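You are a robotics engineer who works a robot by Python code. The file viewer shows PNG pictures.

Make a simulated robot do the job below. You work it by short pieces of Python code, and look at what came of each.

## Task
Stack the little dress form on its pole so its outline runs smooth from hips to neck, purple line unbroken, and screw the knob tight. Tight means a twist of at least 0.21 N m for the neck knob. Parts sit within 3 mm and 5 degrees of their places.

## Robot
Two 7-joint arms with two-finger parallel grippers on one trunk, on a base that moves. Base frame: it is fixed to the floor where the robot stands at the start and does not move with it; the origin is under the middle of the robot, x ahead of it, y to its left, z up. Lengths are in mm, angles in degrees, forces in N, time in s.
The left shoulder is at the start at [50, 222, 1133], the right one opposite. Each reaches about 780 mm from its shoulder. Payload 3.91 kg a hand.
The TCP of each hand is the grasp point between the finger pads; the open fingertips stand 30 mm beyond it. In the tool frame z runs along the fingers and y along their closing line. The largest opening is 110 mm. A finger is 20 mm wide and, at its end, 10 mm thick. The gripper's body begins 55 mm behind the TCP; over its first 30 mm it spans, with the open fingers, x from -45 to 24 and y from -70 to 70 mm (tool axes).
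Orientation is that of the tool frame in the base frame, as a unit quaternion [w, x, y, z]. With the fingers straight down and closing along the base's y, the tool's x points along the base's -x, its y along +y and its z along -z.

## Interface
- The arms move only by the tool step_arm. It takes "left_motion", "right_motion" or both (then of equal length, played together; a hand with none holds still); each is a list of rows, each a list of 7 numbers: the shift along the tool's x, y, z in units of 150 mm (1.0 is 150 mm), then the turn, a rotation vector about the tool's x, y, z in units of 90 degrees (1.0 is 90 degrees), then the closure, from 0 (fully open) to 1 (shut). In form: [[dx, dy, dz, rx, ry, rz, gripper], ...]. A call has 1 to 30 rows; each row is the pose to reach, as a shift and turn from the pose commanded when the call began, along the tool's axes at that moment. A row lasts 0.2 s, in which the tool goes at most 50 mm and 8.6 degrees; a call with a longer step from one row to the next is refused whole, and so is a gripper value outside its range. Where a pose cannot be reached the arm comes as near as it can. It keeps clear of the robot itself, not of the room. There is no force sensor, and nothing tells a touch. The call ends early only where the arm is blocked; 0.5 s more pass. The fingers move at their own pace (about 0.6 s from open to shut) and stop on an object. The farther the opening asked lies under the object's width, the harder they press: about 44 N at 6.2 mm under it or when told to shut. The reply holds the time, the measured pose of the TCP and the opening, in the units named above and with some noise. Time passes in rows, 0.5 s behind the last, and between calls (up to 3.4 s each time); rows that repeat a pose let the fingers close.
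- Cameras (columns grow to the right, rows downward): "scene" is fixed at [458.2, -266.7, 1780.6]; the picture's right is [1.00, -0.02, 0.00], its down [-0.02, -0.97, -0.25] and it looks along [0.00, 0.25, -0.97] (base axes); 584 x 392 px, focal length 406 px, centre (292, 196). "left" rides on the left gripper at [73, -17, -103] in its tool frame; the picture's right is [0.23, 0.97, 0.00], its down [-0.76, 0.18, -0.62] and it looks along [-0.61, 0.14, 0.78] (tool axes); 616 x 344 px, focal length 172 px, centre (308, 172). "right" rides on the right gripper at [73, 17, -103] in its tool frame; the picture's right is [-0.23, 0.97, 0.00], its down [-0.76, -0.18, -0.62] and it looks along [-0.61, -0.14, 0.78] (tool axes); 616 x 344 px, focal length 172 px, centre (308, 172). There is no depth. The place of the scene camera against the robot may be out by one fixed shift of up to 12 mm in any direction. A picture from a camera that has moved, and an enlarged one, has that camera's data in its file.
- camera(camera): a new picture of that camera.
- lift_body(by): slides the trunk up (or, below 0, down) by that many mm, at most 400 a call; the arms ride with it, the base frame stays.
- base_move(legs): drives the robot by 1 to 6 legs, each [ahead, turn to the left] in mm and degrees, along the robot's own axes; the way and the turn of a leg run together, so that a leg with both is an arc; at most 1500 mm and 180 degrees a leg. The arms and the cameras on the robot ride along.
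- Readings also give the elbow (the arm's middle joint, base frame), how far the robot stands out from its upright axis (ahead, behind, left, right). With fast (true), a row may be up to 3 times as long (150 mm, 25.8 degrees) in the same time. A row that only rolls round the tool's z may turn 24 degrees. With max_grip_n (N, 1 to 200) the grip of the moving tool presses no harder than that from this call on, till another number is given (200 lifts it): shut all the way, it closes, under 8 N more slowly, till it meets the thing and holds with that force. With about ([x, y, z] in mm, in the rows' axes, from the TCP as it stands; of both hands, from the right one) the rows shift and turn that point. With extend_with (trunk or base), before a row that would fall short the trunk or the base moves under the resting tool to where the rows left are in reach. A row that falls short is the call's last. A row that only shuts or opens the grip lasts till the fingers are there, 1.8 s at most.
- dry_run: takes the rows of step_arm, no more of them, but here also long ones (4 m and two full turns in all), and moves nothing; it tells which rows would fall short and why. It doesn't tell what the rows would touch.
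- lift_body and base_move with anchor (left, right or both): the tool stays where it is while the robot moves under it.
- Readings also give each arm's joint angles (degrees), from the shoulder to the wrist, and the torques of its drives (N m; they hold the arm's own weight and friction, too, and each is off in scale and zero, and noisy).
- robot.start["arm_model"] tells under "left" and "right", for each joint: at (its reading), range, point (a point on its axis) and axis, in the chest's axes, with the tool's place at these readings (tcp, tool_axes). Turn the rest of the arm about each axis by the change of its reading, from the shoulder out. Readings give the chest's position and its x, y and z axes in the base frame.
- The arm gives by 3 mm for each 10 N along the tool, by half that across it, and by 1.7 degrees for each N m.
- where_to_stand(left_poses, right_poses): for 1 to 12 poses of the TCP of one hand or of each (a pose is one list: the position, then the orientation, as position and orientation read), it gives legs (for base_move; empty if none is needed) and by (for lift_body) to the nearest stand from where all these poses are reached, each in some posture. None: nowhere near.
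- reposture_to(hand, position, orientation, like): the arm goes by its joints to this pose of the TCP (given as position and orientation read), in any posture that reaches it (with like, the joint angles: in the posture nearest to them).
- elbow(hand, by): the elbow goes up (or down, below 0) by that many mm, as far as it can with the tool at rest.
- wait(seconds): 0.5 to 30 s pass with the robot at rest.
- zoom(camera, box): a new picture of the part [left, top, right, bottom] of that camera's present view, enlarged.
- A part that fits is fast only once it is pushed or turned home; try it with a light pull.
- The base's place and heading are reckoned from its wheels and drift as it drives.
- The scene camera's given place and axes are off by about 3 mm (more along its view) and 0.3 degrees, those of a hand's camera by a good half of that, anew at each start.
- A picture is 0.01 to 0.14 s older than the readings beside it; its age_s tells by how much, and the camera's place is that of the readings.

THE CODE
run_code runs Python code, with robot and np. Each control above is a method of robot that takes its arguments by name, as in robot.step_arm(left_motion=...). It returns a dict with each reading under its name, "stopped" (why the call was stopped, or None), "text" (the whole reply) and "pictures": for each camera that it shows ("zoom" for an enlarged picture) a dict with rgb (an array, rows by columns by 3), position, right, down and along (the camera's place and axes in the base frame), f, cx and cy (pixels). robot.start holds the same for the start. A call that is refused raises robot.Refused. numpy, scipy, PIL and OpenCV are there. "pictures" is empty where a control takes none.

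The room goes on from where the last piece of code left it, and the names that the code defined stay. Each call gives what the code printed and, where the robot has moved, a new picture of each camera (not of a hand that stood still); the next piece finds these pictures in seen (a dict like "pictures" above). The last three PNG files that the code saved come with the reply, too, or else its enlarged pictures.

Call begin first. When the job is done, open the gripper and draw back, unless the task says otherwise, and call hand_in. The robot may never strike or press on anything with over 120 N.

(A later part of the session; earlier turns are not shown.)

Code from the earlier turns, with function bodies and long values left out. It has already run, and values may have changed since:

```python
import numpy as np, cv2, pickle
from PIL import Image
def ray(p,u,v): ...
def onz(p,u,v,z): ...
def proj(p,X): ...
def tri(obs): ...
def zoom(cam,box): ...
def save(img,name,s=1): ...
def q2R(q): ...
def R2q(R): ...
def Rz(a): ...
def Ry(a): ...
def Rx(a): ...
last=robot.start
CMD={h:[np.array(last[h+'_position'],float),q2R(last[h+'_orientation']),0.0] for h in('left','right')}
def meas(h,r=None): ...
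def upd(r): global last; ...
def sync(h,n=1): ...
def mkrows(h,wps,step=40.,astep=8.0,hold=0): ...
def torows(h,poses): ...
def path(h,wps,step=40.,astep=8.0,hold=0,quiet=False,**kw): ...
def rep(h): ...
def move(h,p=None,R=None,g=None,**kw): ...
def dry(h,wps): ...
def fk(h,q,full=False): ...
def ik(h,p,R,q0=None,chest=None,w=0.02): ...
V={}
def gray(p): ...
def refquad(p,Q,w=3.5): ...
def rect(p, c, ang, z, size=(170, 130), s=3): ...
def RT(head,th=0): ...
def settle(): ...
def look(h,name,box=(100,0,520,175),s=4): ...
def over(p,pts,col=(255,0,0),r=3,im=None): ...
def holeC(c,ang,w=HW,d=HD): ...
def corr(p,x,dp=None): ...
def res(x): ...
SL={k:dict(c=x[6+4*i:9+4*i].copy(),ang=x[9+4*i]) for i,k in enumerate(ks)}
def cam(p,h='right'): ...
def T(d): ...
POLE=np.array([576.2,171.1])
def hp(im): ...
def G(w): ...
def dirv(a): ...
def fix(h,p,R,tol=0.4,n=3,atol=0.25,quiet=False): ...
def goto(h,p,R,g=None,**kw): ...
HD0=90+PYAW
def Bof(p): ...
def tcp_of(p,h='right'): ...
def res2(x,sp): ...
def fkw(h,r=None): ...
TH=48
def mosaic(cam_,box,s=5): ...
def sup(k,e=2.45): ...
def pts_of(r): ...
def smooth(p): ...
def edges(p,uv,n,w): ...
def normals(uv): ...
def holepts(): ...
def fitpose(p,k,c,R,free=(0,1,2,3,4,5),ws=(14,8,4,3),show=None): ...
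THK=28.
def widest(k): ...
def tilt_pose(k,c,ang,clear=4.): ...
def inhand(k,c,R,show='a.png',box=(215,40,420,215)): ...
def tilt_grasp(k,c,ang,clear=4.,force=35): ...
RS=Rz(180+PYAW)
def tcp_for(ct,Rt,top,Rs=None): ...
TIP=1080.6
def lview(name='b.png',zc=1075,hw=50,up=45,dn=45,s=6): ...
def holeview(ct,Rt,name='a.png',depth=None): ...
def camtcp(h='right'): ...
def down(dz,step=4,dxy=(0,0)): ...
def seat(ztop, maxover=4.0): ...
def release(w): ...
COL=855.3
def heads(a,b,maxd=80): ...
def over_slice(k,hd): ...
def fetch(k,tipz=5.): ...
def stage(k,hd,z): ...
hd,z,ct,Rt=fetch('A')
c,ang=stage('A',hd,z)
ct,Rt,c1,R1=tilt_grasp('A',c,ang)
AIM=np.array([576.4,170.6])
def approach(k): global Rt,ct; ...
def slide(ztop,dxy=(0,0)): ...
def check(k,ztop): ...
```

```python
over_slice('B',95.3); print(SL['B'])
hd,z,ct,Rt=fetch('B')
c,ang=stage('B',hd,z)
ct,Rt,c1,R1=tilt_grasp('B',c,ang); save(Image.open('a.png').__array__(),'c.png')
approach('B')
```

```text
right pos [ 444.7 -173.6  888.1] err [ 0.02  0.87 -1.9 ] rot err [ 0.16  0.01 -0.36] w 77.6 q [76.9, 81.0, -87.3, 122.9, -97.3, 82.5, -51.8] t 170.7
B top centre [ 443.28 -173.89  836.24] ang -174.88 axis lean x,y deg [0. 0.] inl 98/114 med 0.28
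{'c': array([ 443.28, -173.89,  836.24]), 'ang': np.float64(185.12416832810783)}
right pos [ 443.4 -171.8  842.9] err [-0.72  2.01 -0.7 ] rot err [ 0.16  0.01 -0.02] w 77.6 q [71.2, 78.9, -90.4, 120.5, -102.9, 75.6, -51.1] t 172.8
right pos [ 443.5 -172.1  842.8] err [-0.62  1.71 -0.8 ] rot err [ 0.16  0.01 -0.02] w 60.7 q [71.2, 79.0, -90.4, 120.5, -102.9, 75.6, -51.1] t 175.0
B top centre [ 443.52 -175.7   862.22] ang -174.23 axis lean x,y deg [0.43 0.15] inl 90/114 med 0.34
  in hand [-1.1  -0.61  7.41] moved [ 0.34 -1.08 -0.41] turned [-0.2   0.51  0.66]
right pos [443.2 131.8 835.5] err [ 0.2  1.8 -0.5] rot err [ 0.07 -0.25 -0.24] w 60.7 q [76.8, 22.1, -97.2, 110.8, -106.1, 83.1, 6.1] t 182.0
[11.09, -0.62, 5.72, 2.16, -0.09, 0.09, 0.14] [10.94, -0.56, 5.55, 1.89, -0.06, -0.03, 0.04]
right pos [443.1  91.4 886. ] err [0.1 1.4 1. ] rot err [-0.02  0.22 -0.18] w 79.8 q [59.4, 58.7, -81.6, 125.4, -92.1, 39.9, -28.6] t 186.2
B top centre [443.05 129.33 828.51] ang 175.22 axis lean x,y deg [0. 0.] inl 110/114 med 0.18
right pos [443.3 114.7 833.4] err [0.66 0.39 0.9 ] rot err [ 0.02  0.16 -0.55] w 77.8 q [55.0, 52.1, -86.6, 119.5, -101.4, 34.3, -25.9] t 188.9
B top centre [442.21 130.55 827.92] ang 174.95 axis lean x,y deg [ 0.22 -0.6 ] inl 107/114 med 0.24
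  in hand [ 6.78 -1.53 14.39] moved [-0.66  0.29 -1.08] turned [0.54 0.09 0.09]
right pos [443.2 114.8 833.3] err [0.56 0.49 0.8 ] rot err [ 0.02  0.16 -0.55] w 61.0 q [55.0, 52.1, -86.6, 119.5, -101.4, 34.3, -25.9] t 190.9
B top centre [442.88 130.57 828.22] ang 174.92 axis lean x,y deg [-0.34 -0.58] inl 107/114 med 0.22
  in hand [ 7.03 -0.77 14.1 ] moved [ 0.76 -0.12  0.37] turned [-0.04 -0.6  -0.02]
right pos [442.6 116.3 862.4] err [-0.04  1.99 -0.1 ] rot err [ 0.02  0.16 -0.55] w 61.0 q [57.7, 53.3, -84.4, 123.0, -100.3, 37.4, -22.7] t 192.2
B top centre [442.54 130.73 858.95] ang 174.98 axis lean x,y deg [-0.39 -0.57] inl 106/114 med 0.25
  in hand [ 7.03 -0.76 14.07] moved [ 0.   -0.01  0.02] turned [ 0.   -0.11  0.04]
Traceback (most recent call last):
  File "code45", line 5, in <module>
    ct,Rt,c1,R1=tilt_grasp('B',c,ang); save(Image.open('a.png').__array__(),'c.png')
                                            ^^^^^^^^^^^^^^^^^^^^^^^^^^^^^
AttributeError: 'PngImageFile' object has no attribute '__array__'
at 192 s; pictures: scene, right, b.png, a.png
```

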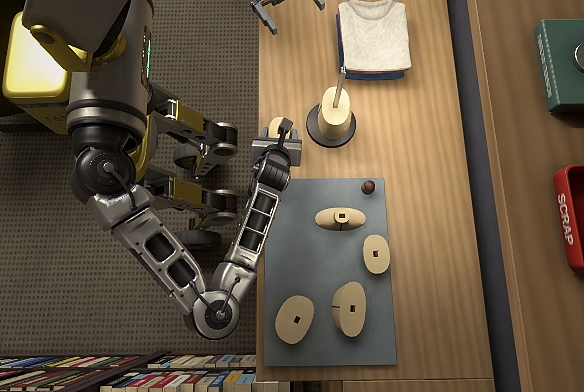

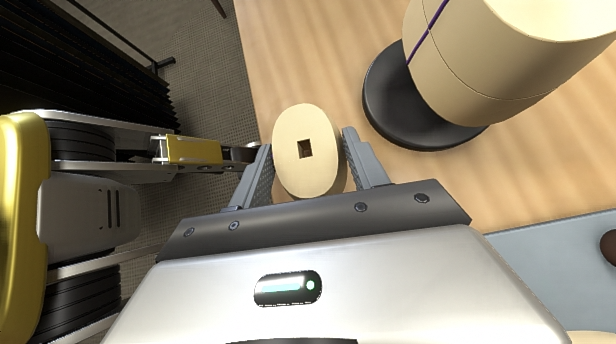

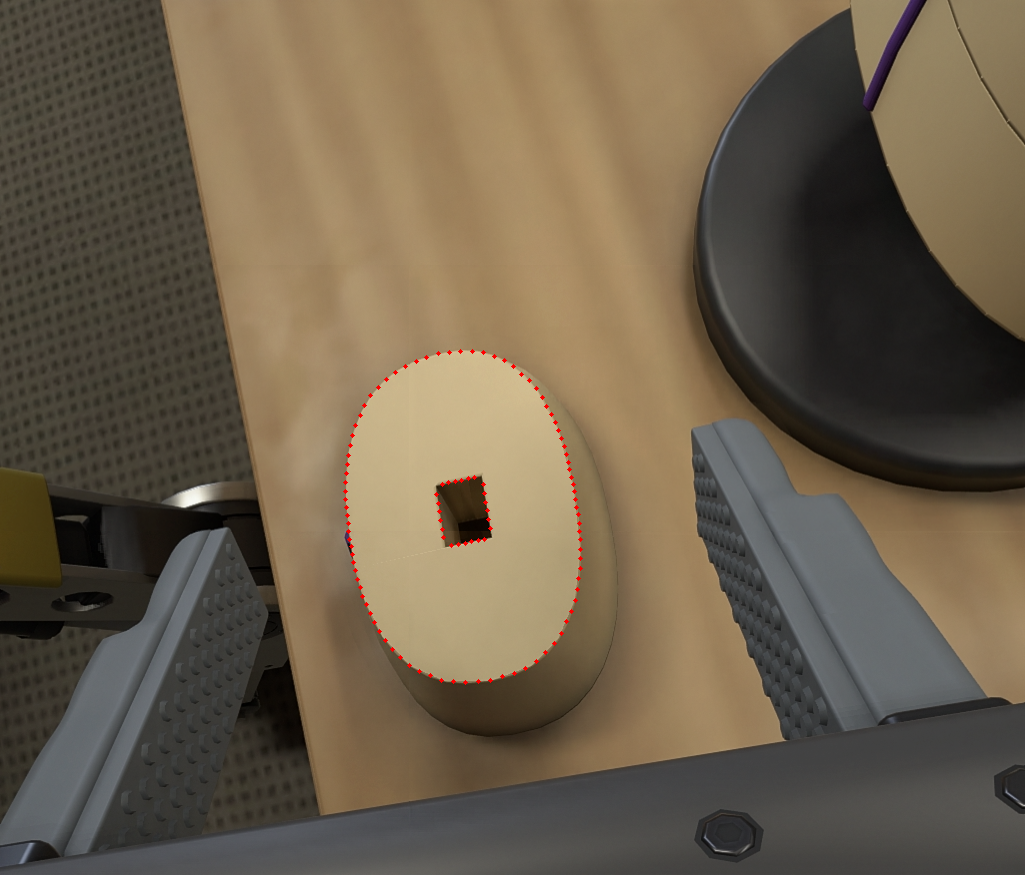

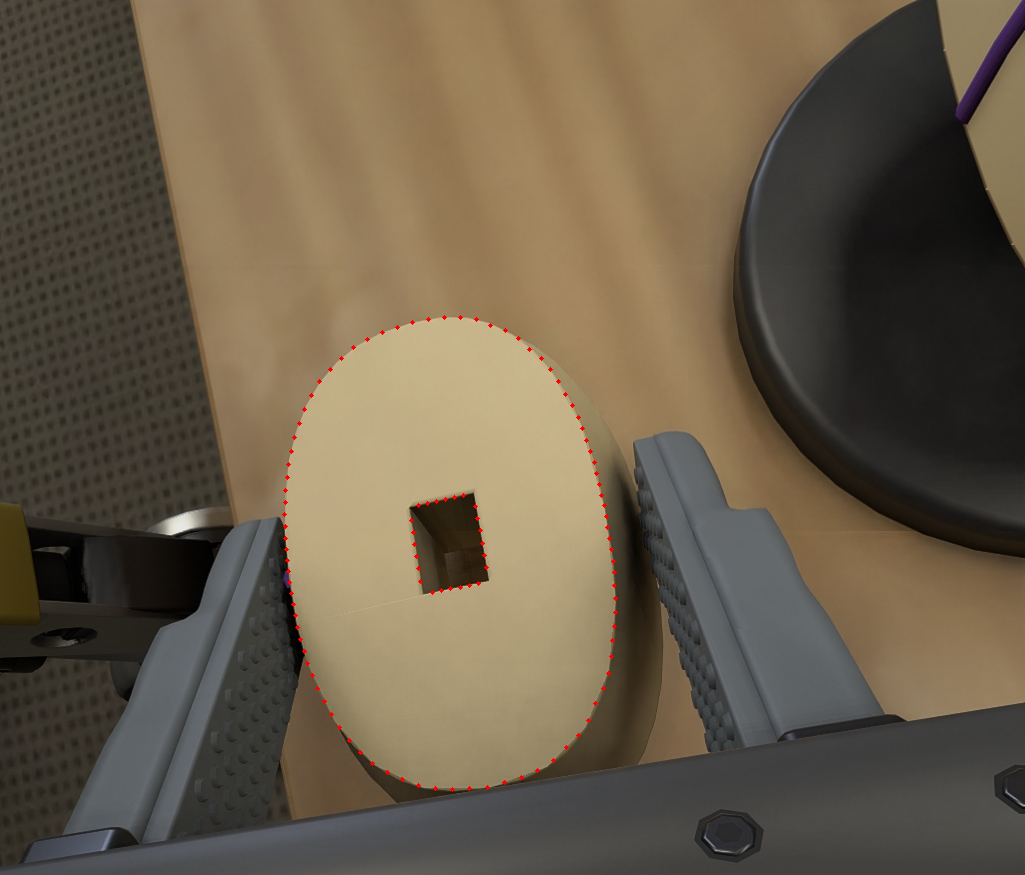

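```python
def flat(Rt):
    Rn=RT(HD0,TH); R=Rn@Rt; print('  fitted lean in nominal pose',np.degrees(R[:2,2]))
    assert np.abs(np.degrees(R[:2,2])).max()<1.2
    return Rn.T@Rz(np.degrees(np.arctan2(R[1,0],R[0,0])))
def approach(k):
    global ct,Rt
    p,R=tcp_for(ct,flat(Rt),[AIM[0],AIM[1],TIP+THK+10])
    p0=CMD['right'][0]
    path('right',[([p0[0],p0[1],p[2]+15],R,None),(p+[0,0,15],R,None)],step=35,quiet=True)
    move('right',p,R,step=5,hold=2)
    ct,Rt,c1,R1=inhand(k,ct,Rt,show=None); Rt=flat(Rt)
    assert np.linalg.norm(c1[:2]-POLE)<2.3 
    down(19); holeview(ct,Rt); lview()
AIM=np.array([576.0,170.6])
approach('B')
```

```text
fitted lean in nominal pose [-0.61 -0.51]
right pos [ 576.8  156.3 1122.5] err [ 1.31  0.88 -0.29] rot err [-0.13  0.12 -0.02] w 61.0 q [90.2, 32.8, -68.1, 92.3, -69.4, 68.0, -24.6] t 196.2
B top centre [ 576.75  170.33 1118.37] ang 175.34 axis lean x,y deg [-0.8  -0.53] inl 102/114 med 0.29
  in hand [ 7.05 -0.74 14.05] moved [ 0.02 -0.01  0.02] turned [ 0.02 -0.21  0.13]
  fitted lean in nominal pose [-0.82 -0.53]
top cam [ 576.57  170.19 1099.19] read [ 576.9   170.87 1099.53] cmd [ 576.02  170.59 1099.62] lean [ 0.07 -0.01] tq [12.88, 0.49, 6.38, 1.04, 0.25, -0.65, -0.01]
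slice top [ 576.57  170.19 1099.19] stud depth 18.58763767824189
at 198 s; pictures: scene, right, a.png, b.png
```

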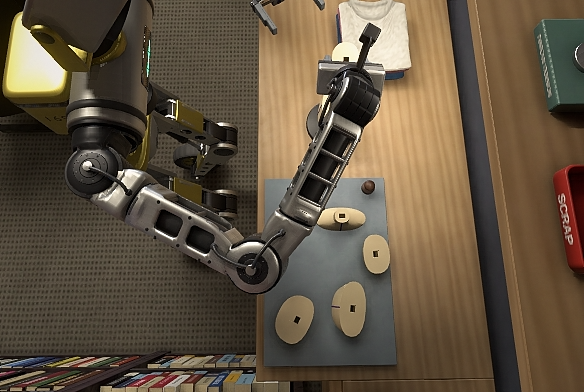

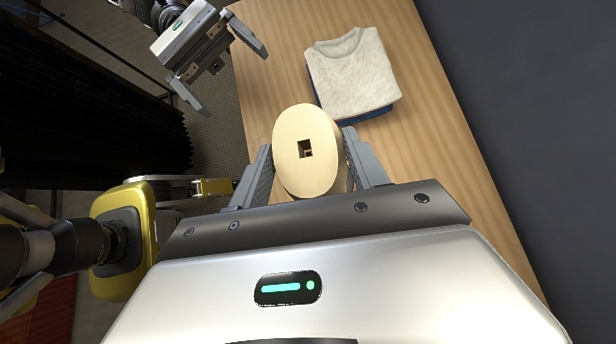

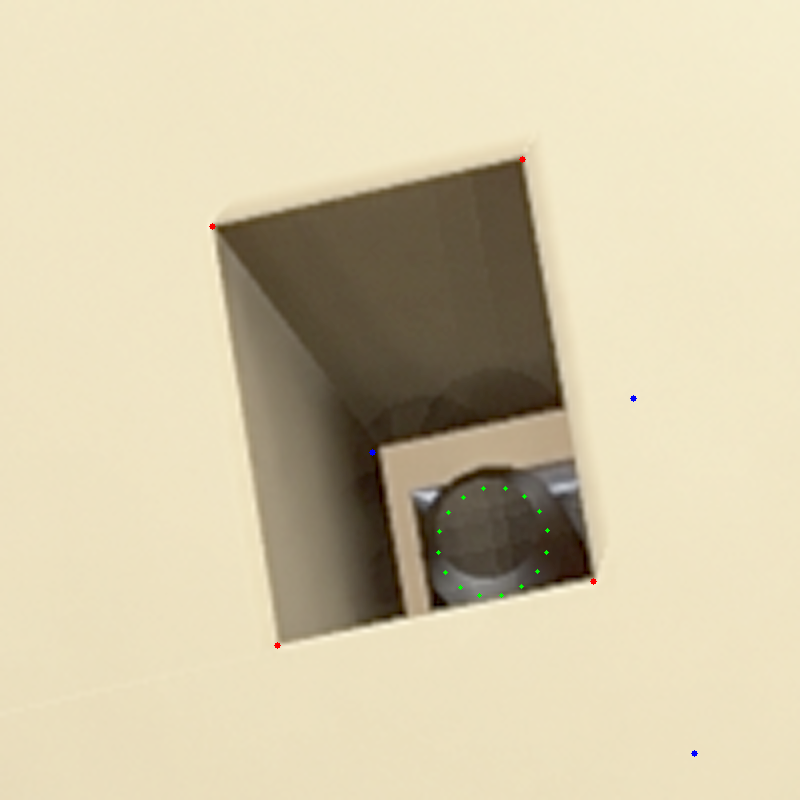

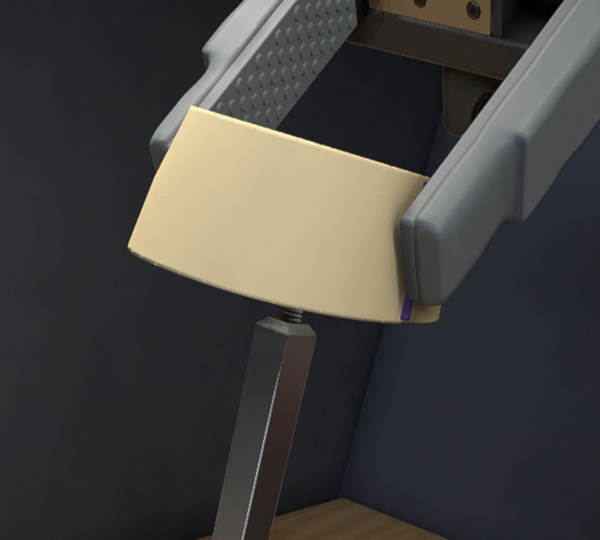

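```python
slide(COL+3*THK,(-0.2,0.4))
release(88); check('B',COL+3*THK)
```

```text
top cam [ 576.69  171.58 1098.35] read [ 578.34  171.06 1095.52] cmd [ 575.82  170.99 1097.62] lean [0.12 0.06] tq [13.07, -0.36, 6.5, 0.78, 0.17, -0.69, 0.09]
top cam [ 577.19  171.85 1090.69] read [ 576.64  171.96 1089.9 ] cmd [ 575.82  170.99 1090.62] lean [0.07 0.12] tq [13.21, 1.01, 6.42, 0.84, 0.24, -0.66, 0.05]
top cam [ 576.56  172.   1082.14] read [ 577.35  171.66 1081.52] cmd [ 575.82  170.99 1082.62] lean [0.05 0.05] tq [12.9, 0.99, 6.57, 0.68, 0.24, -0.67, 0.03]
top cam [ 575.97  171.96 1067.96] read [ 576.49  171.96 1067.5 ] cmd [ 575.82  170.99 1067.62] lean [-0.    0.13] tq [12.72, 0.22, 6.25, 1.44, 0.31, -0.55, 0.12]
top cam [ 575.11  171.13 1039.21] read [ 576.93  171.67 1039.45] cmd [ 575.82  170.99 1037.62] lean [-0.01 -0.06] tq [12.98, 0.76, 6.72, 1.63, 0.34, -0.61, 0.03]
top cam [ 577.68  171.99 1007.98] read [ 576.65  171.76 1007.41] cmd [ 575.82  170.99 1007.62] lean [-0.01  0.1 ] tq [12.68, 0.61, 6.53, 1.72, 0.14, -0.76, 0.1]
top cam [574.31 169.77 977.3 ] read [576.33 172.37 977.94] cmd [575.82 170.99 977.62] lean [ 0.05 -0.03] tq [12.9, 1.13, 6.38, 1.75, 0.2, -0.57, 0.04]
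top cam [575.84 170.49 947.95] read [577.13 170.37 946.92] cmd [575.82 170.99 947.62] lean [0.08 0.05] tq [12.66, 0.21, 6.56, 2.27, 0.27, -0.62, 0.01]
top cam [575.9  171.62 941.91] read [575.82 171.86 942.41] cmd [575.82 170.99 943.3 ] lean [0.04 0.08] tq [12.71, 0.49, 6.61, 2.03, 0.26, -0.64, 0.03]
top cam [577.1  171.05 942.7 ] read [577.85 172.56 941.21] cmd [575.82 170.99 941.8 ] lean [-0.03  0.07] tq [12.33, 0.3, 6.96, 1.73, 0.3, -0.58, 0.09]
top cam [576.79 171.36 941.34] read [577.43 171.76 939.72] cmd [575.82 170.99 940.3 ] lean [0.11 0.06] tq [12.36, 0.14, 6.62, 2.08, 0.27, -0.61, 0.04]
top cam [577.12 172.67 940.75] read [577.45 171.37 940.23] cmd [575.82 170.99 938.8 ] lean [0.02 0.02] tq [12.17, 0.51, 6.39, 2.18, 0.3, -0.47, 0.09]
top cam [575.56 171.74 939.29] read [577.34 171.28 940.06] cmd [575.82 170.99 937.3 ] lean [ 0.18 -0.1 ] tq [11.35, 0.62, 5.35, 1.52, 0.02, -0.19, 0.01]
touch
right pos [566.9  55.5 992.2] err [-0.19 -0.66  0.73] rot err [ 0.2   0.13 -0.09] w 87.8 q [71.1, 51.3, -67.7, 101.4, -69.2, 61.7, -42.8] t 211.9
B top centre [575.83 170.78 940.68] ang 175.66 axis lean x,y deg [0. 0.] inl 92/114 med 0.20
at 212 s; pictures: scene, right, b.png, a.png
```

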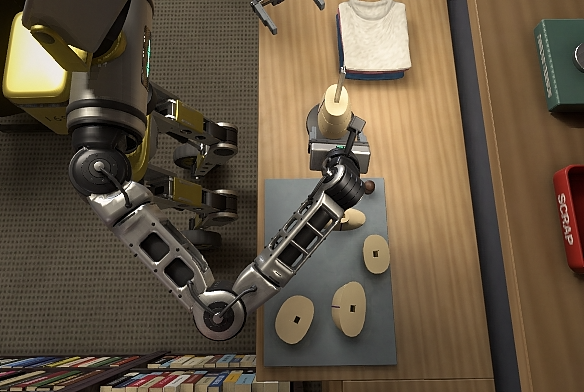

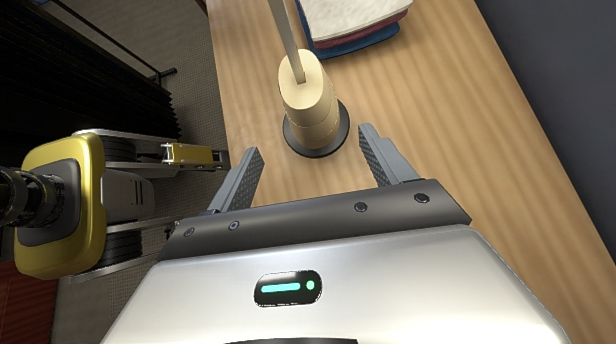

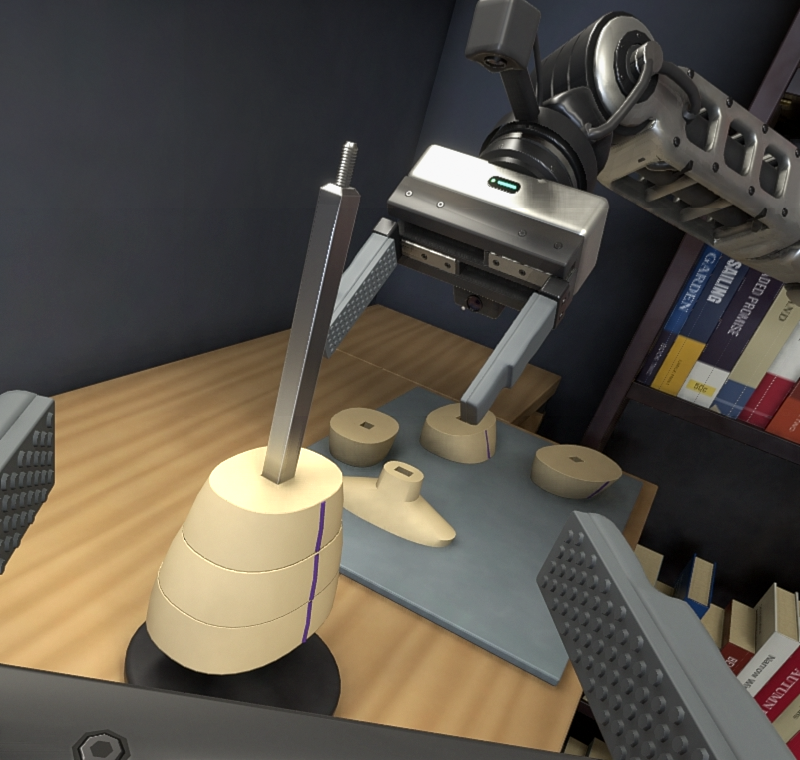

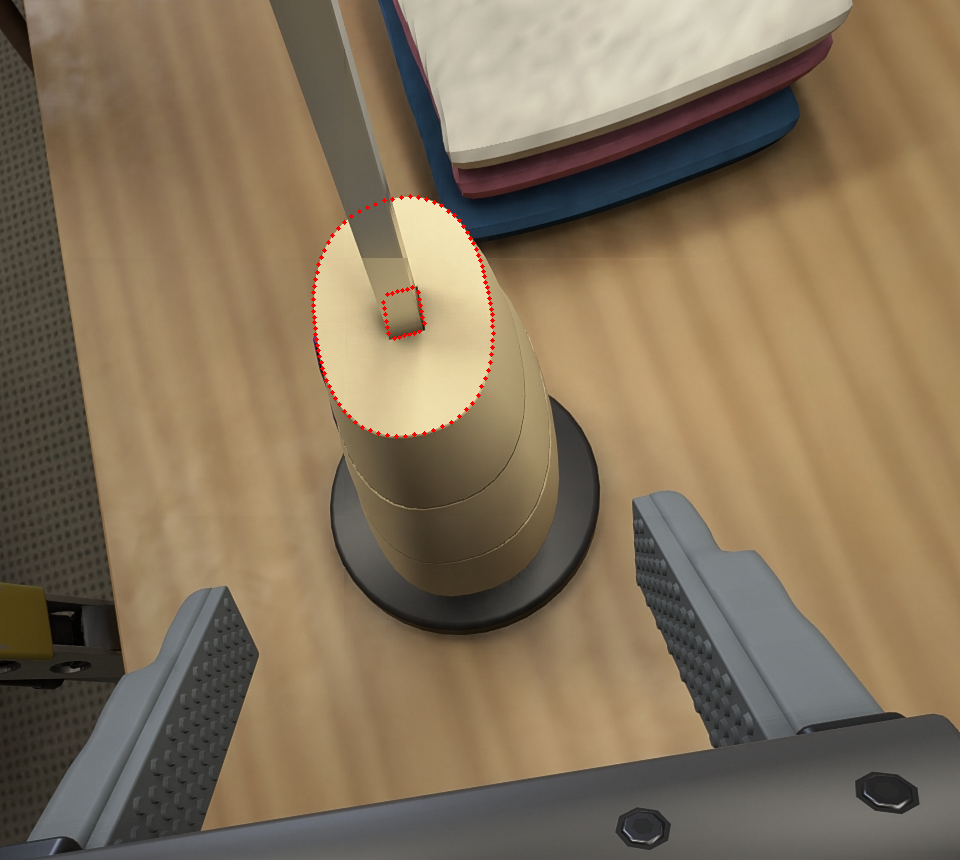

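```python
print(dry('right',[([581,-85,955],RT(HD0),None),([664,-170,940],RT(0),None),([664,-170,940],RT(-88.2),None),([664,-170,843],RT(-88.2),None)]))
over_slice('D',-88.2); print(SL['D'])
hd,z,ct,Rt=fetch('D',8)
c,ang=stage('D',hd,z)
ct,Rt,c1,R1=tilt_grasp('D',c,ang,clear=9)
```

```text
every row is in reach
right pos [ 663.9 -170.2  889.5] err [-0.55 -0.03 -0.5 ] rot err [ 0.24 -0.08 -0.34] w 75.2 q [80.7, 42.6, -83.5, 61.6, -95.9, 86.8, 108.0] t 220.0
D top centre [ 661.85 -169.5   837.48] ang 1.62 axis lean x,y deg [0. 0.] inl 112/114 med 0.20
{'c': array([ 661.85, -169.5 ,  837.48]), 'ang': np.float64(1.6198053003086557)}
right pos [ 664.9 -169.   845.7] err [ 0.95  0.44 -0.9 ] rot err [ 0.24 -0.08 -0.16] w 75.2 q [76.4, 41.1, -84.2, 59.1, -97.0, 81.9, 107.1] t 222.0
right pos [ 663.5 -168.8  847.1] err [-0.45  0.64  0.5 ] rot err [ 0.24 -0.08 -0.16] w 59.2 q [76.5, 41.2, -84.2, 59.2, -97.0, 82.0, 107.2] t 225.0
D top centre [ 661.9  -169.74  861.63] ang 1.66 axis lean x,y deg [-0.1   0.11] inl 93/114 med 0.36
  in hand [ 1.02  2.64 10.91] moved [-0.5  -1.04 -0.91] turned [-0.26  0.1   0.03]
right pos [444.4 131.1 838.5] err [ 1.4  1.1 -0.5] rot err [ 0.08  0.08 -0.24] w 59.2 q [75.7, 22.3, -94.9, 111.1, -106.0, 85.3, 5.7] t 235.9
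[11.01, -0.22, 5.67, 1.78, -0.04, -0.02, 0.05] [10.87, -0.06, 5.57, 2.07, -0.06, -0.05, 0.01]
right pos [443.6  89.9 885.1] err [ 0.6 -0.1  0.1] rot err [ 0.12 -0.08 -0.3 ] w 76.9 q [58.2, 58.9, -80.4, 125.6, -92.6, 40.2, -28.6] t 240.3
D top centre [447.02 131.21 829.19] ang 175.15 axis lean x,y deg [0. 0.] inl 108/114 med 0.22
right pos [444.1 118.2 837.3] err [ 0.44  1.76 -0.2 ] rot err [ 0.05 -0.01 -0.12] w 75.1 q [53.3, 51.8, -83.5, 120.0, -101.9, 36.4, -25.7] t 243.0
D top centre [445.51 132.08 829.51] ang 175.04 axis lean x,y deg [ 0.27 -0.04] inl 93/114 med 0.16
  in hand [ 3.38  0.81 17.05] moved [-1.29  0.04 -0.4 ] turned [0.09 0.23 0.06]
right pos [444.5 118.2 837.6] err [0.84 1.76 0.1 ] rot err [ 0.05 -0.01 -0.12] w 59.0 q [53.4, 51.8, -83.4, 120.0, -101.8, 36.5, -25.7] t 245.2
D top centre [447.61 131.93 829.57] ang 174.84 axis lean x,y deg [ 0.41 -0.39] inl 82/114 med 0.26
  in hand [ 3.24  2.52 17.23] moved [ 1.71 -0.11 -0.23] turned [ 0.36  0.14 -0.2 ]
right pos [443.4 116.8 866.7] err [-0.26  0.36 -0.8 ] rot err [ 0.05 -0.01 -0.12] w 59.0 q [57.6, 53.1, -83.0, 123.4, -100.2, 38.6, -22.3] t 246.6
D top centre [447.9  132.23 859.24] ang 174.89 axis lean x,y deg [ 0.36 -0.68] inl 83/114 med 0.30
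  in hand [ 3.2   2.52 17.29] moved [-0.    0.01 -0.07] turned [ 0.08  0.05 -0.02]
at 247 s; pictures: scene, right, b.png, a.png
```

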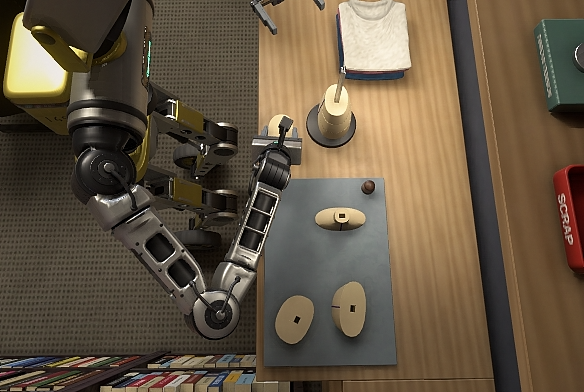

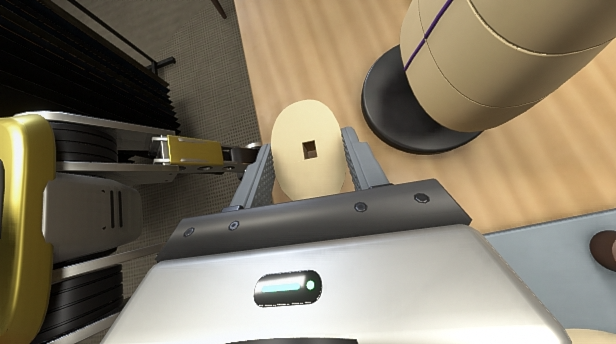

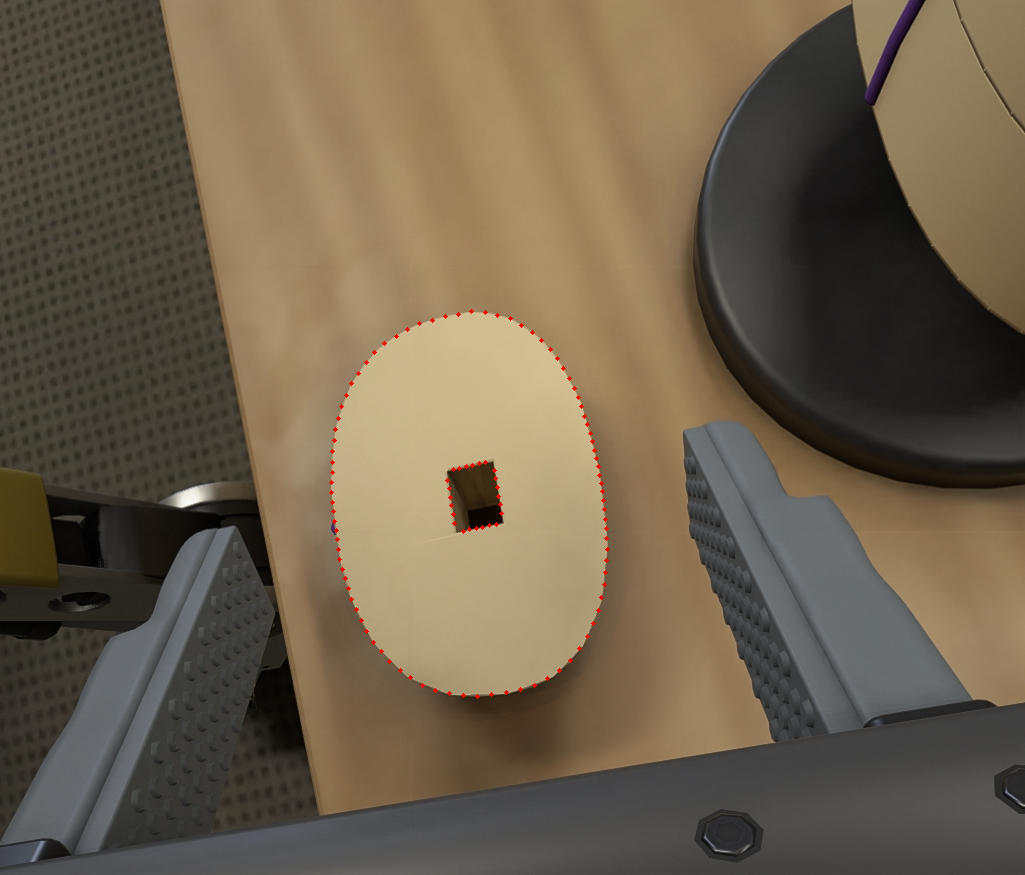

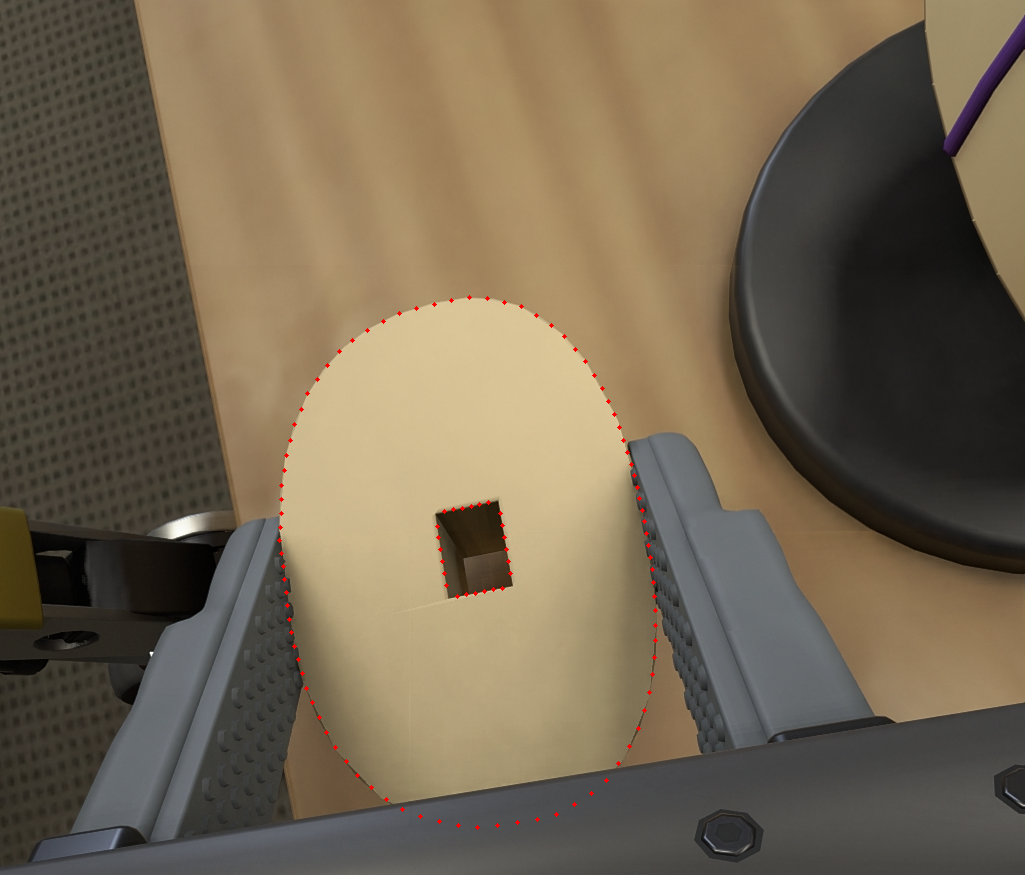

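```python
AIM=np.array([575.9,170.8])
approach('D')
```

```text
fitted lean in nominal pose [ 0.42 -0.53]
right pos [ 572.9  156.2 1127.2] err [ 0.7   0.14 -0.59] rot err [-0.06 -0.03 -0.17] w 59.0 q [88.6, 32.0, -64.8, 92.6, -71.2, 70.2, -23.5] t 250.6
D top centre [ 576.24  170.58 1119.29] ang 175.38 axis lean x,y deg [0.27 0.09] inl 80/114 med 0.27
  in hand [ 3.52  2.58 16.77] moved [ 0.05 -0.17  0.59] turned [-0.42 -0.2   0.03]
  fitted lean in nominal pose [ 0.22 -0.1 ]
top cam [ 576.27  170.41 1101.47] read [ 576.25  171.26 1099.39] cmd [ 575.95  170.62 1100.18] lean [-0.08  0.05] tq [13.14, 0.74, 6.48, 1.35, 0.21, -0.71, 0.09]
slice top [ 576.27  170.41 1101.47] stud depth 20.87175622513155
at 252 s; pictures: scene, right, a.png, b.png
```

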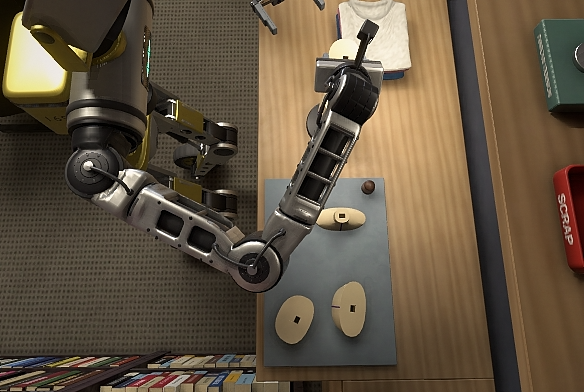

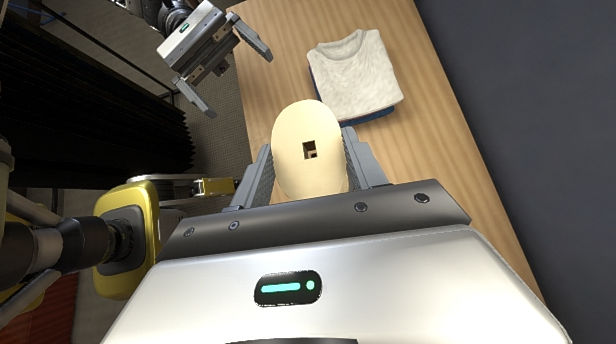

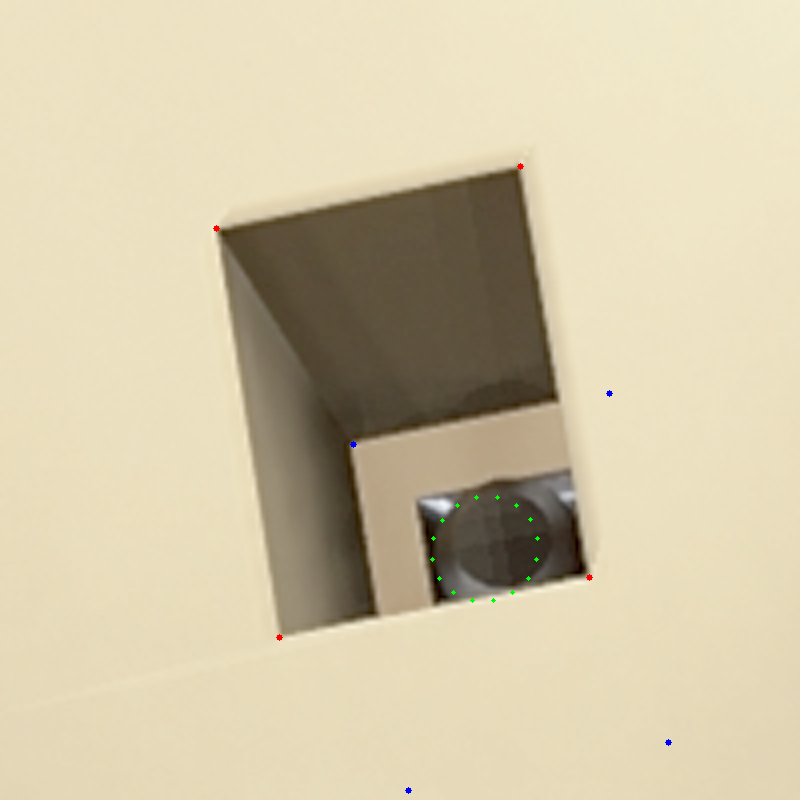

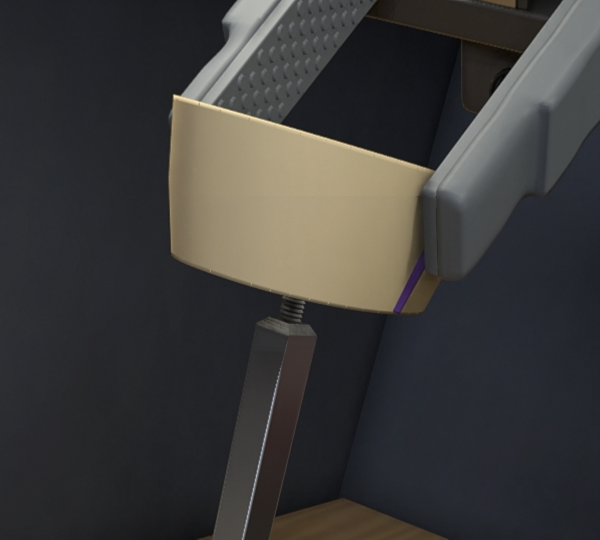

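```python
slide(COL+4*THK+0.5,(0.45,0.25))
release(88); check('D',COL+4*THK)
```

```text
top cam [ 577.21  171.24 1098.72] read [ 577.02  171.56 1097.98] cmd [ 576.4   170.87 1098.18] lean [0.11 0.04] tq [12.95, 0.41, 6.41, 1.16, 0.2, -0.69, 0.0]
top cam [ 577.84  171.03 1092.12] read [ 577.36  171.94 1091.37] cmd [ 576.4   170.87 1091.18] lean [-0.05  0.13] tq [12.96, -0.15, 6.4, 0.57, 0.31, -0.57, 0.0]
top cam [ 577.77  171.38 1084.63] read [ 577.81  172.35 1083.56] cmd [ 576.4   170.87 1083.18] lean [0.07 0.14] tq [12.69, 1.24, 6.33, 0.3, -0.03, -0.76, 0.0]
top cam [ 576.21  172.62 1070.74] read [ 576.61  172.57 1069.5 ] cmd [ 576.4   170.87 1068.18] lean [ 0.04 -0.01] tq [12.63, 1.38, 6.12, 0.41, -0.31, -0.8, 0.01]
top cam [ 576.98  171.77 1038.8 ] read [ 576.92  171.26 1038.67] cmd [ 576.4   170.87 1038.18] lean [0.12 0.06] tq [13.0, 1.67, 6.64, 0.4, -0.21, -0.81, 0.07]
top cam [ 577.    171.14 1008.69] read [ 577.16  171.36 1007.79] cmd [ 576.4   170.87 1008.18] lean [-0.04  0.04] tq [13.01, 0.66, 6.27, 1.41, 0.18, -0.51, 0.13]
top cam [576.51 171.01 976.42] read [576.05 170.56 977.09] cmd [576.4  170.87 978.18] lean [0.   0.01] tq [12.43, 0.12, 6.47, 1.65, 0.39, -0.44, 0.02]
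top cam [577.2  170.69 975.31] read [576.14 171.94 973.56] cmd [576.4  170.87 975.8 ] lean [-0.01  0.15] tq [12.44, 0.07, 6.51, 1.76, 0.25, -0.59, 0.04]
top cam [576.15 170.83 971.41] read [576.23 172.06 971.48] cmd [576.4  170.87 971.8 ] lean [0.11 0.04] tq [12.69, 0.46, 6.67, 1.71, 0.37, -0.65, 0.04]
top cam [575.87 171.46 970.37] read [577.35 172.05 970.98] cmd [576.4  170.87 970.3 ] lean [-0.03  0.07] tq [12.48, 0.84, 6.27, 2.02, 0.29, -0.62, 0.02]
top cam [576.27 171.97 969.4 ] read [578.13 171.07 968.5 ] cmd [576.4  170.87 968.8 ] lean [ 0.14 -0.06] tq [12.91, 0.43, 6.4, 1.91, 0.17, -0.65, 0.08]
top cam [576.18 171.46 968.2 ] read [577.26 172.06 968.19] cmd [576.4  170.87 967.3 ] lean [-0.03  0.03] tq [12.52, 1.09, 6.63, 2.27, 0.2, -0.63, 0.09]
top cam [577.21 171.93 967.35] read [577.55 171.77 966.61] cmd [576.4  170.87 965.8 ] lean [-0.05 -0.05] tq [11.62, 0.99, 5.63, 1.61, 0.15, -0.2, 0.07]
no touch seen
right pos [ 565.7   56.3 1022.8] err [ 1.24 -0.35 -1.6 ] rot err [ 0.12 -0.07 -0.09] w 87.9 q [72.9, 50.6, -64.5, 101.6, -68.9, 65.4, -40.1] t 265.1
D top centre [577.68 171.8  968.41] ang 175.39 axis lean x,y deg [0. 0.] inl 95/114 med 0.18
at 265 s; pictures: scene, right, b.png, a.png
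```

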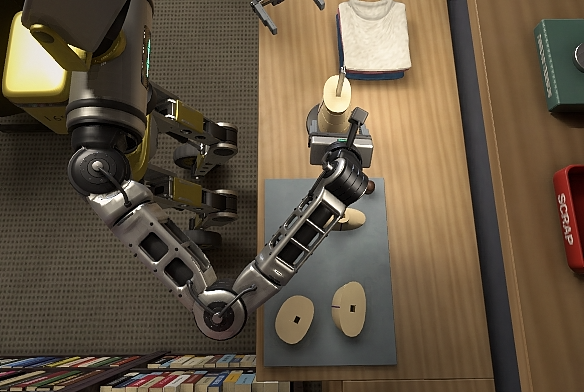

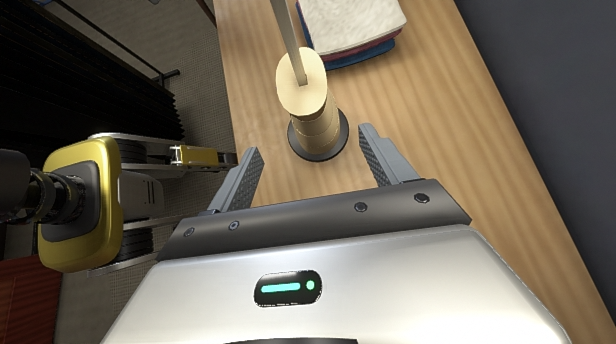

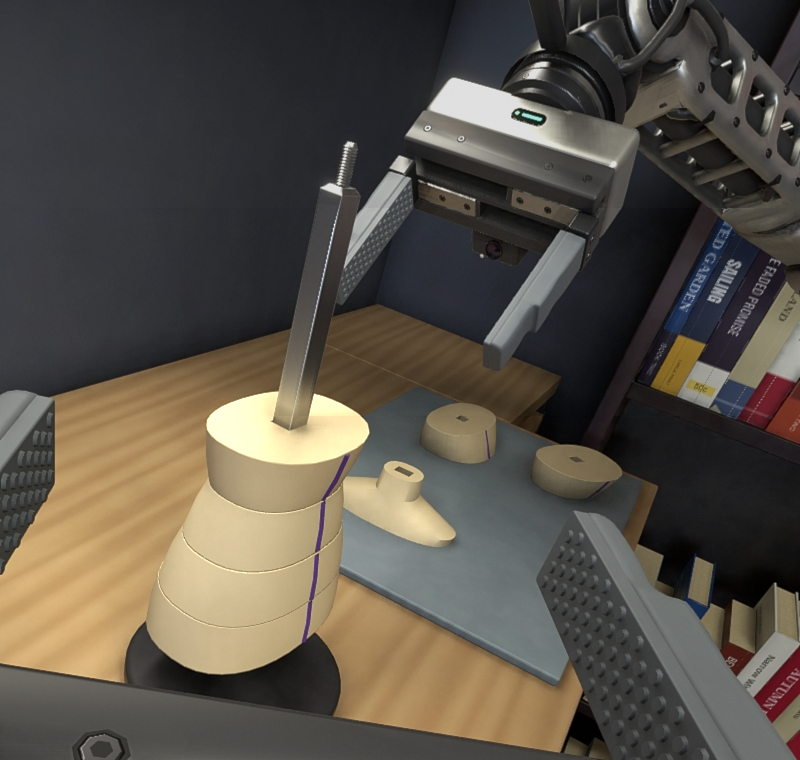

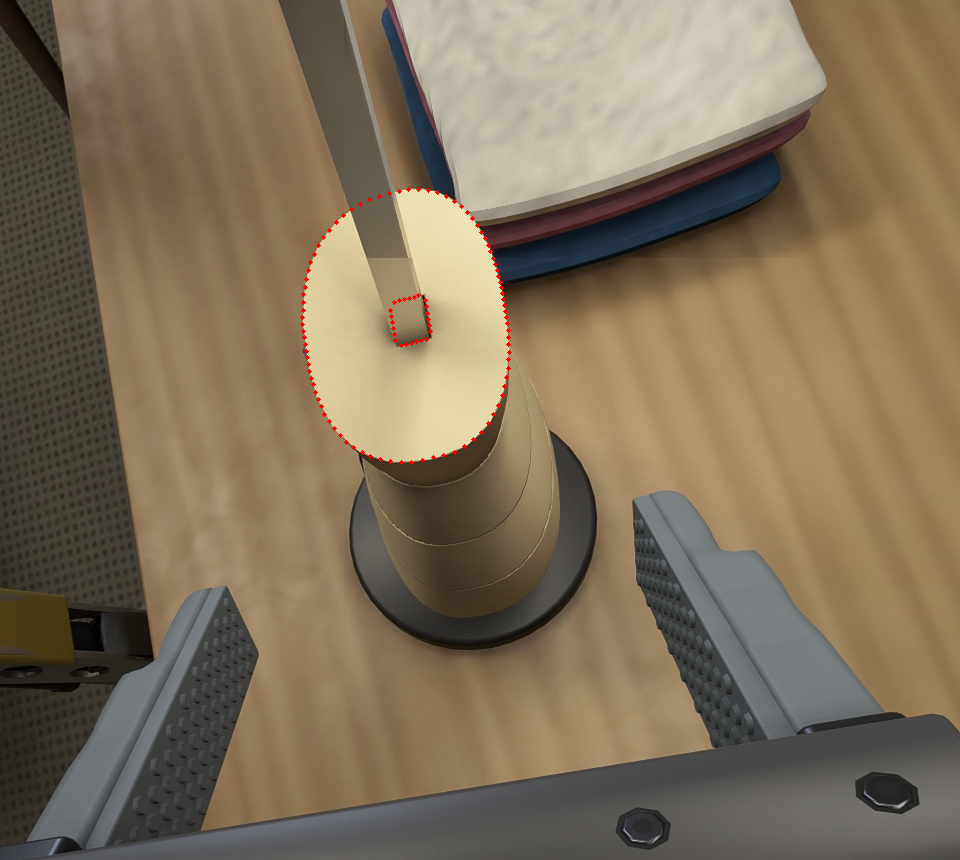

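```python
over_slice('E',62.6); print(SL['E'],last['right_elbow'],last['stands out'])
hd,z,ct,Rt=fetch('E',8)
c,ang=stage('E',hd,z)
ct,Rt,c1,R1=tilt_grasp('E',c,ang,clear=9)
```

```text
right pos [ 469.9 -310.1  889.8] err [-0.73 -0.21 -0.2 ] rot err [-0.12  0.2  -0.34] w 89.6 q [66.2, 87.4, -75.6, 100.9, -93.0, 81.1, -47.8] t 268.7
E top centre [ 476.23 -313.13  837.21] ang 152.98 axis lean x,y deg [0. 0.] inl 110/114 med 0.23
{'c': array([ 476.23, -313.13,  837.21]), 'ang': np.float64(152.98011549471732)} [188.3, -358.2, 1124.1] [452.0, 293.0, 582.0, 572.0]
right pos [ 469.4 -308.5  846.1] err [-0.24  1.27 -0.5 ] rot err [-0.22  0.14 -0.21] w 89.6 q [61.7, 85.4, -78.4, 98.9, -95.0, 74.1, -48.0] t 270.6
right pos [ 469.  -309.1  847.1] err [-0.64  0.67  0.5 ] rot err [-0.22  0.14 -0.21] w 74.4 q [61.7, 85.6, -78.4, 99.1, -95.0, 74.0, -47.9] t 272.6
E top centre [ 474.25 -313.25  861.34] ang 153.07 axis lean x,y deg [ 0.39 -0.22] inl 84/114 med 0.31
  in hand [-0.45  7.01 11.04] moved [-0.56 -0.23 -1.03] turned [0.47 0.24 0.35]
right pos [443.2 131.2 839.8] err [0.2 1.2 0.8] rot err [0.08 0.08 0.08] w 74.4 q [66.9, 22.4, -86.3, 110.9, -111.7, 92.5, 2.7] t 280.7
[10.63, -0.17, 5.53, 2.34, -0.11, -0.02, 0.03] [10.69, -0.52, 5.68, 2.42, -0.1, -0.04, 0.07]
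right pos [444.   91.  884.7] err [ 1.   1.  -0.3] rot err [ 0.23 -0.05 -0.2 ] w 92.2 q [46.1, 56.9, -66.7, 125.4, -95.5, 46.7, -29.3] t 285.0
E top centre [449.8  129.72 828.1 ] ang 175.48 axis lean x,y deg [0. 0.] inl 110/114 med 0.24
right pos [442.5 114.2 838.4] err [ 1.26 -1.15  0.9 ] rot err [-0.13  0.12 -0.31] w 89.7 q [42.9, 50.8, -71.7, 120.3, -103.7, 42.8, -28.3] t 287.8
E top centre [449.63 129.2  827.62] ang 175.44 axis lean x,y deg [ 0.23 -0.2 ] inl 96/114 med 0.19
  in hand [ 2.83  7.67 18.62] moved [ 0.33  0.7  -1.85] turned [0.26 0.25 0.18]
right pos [442.4 114.2 838.3] err [ 1.16 -1.15  0.8 ] rot err [-0.13  0.12 -0.31] w 73.9 q [42.9, 50.8, -71.7, 120.3, -103.8, 42.8, -28.2] t 290.0
E top centre [448.96 129.27 827.16] ang 175.63 axis lean x,y deg [ 0.07 -0.55] inl 82/114 med 0.26
  in hand [ 2.7   7.01 18.83] moved [-0.65  0.13 -0.24] turned [ 0.38 -0.14  0.19]
right pos [441.2 116.8 868.2] err [-0.04  1.45  0.7 ] rot err [-0.13  0.12 -0.31] w 73.9 q [45.6, 51.6, -69.7, 123.7, -102.6, 46.0, -24.6] t 291.3
E top centre [449.1  130.96 858.02] ang 175.25 axis lean x,y deg [ 0.5  -0.38] inl 84/114 med 0.23
  in hand [ 2.85  7.   18.57] moved [-0.02 -0.1   0.28] turned [-0.25  0.3  -0.26]
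at 291 s; pictures: scene, right, b.png, a.png
```

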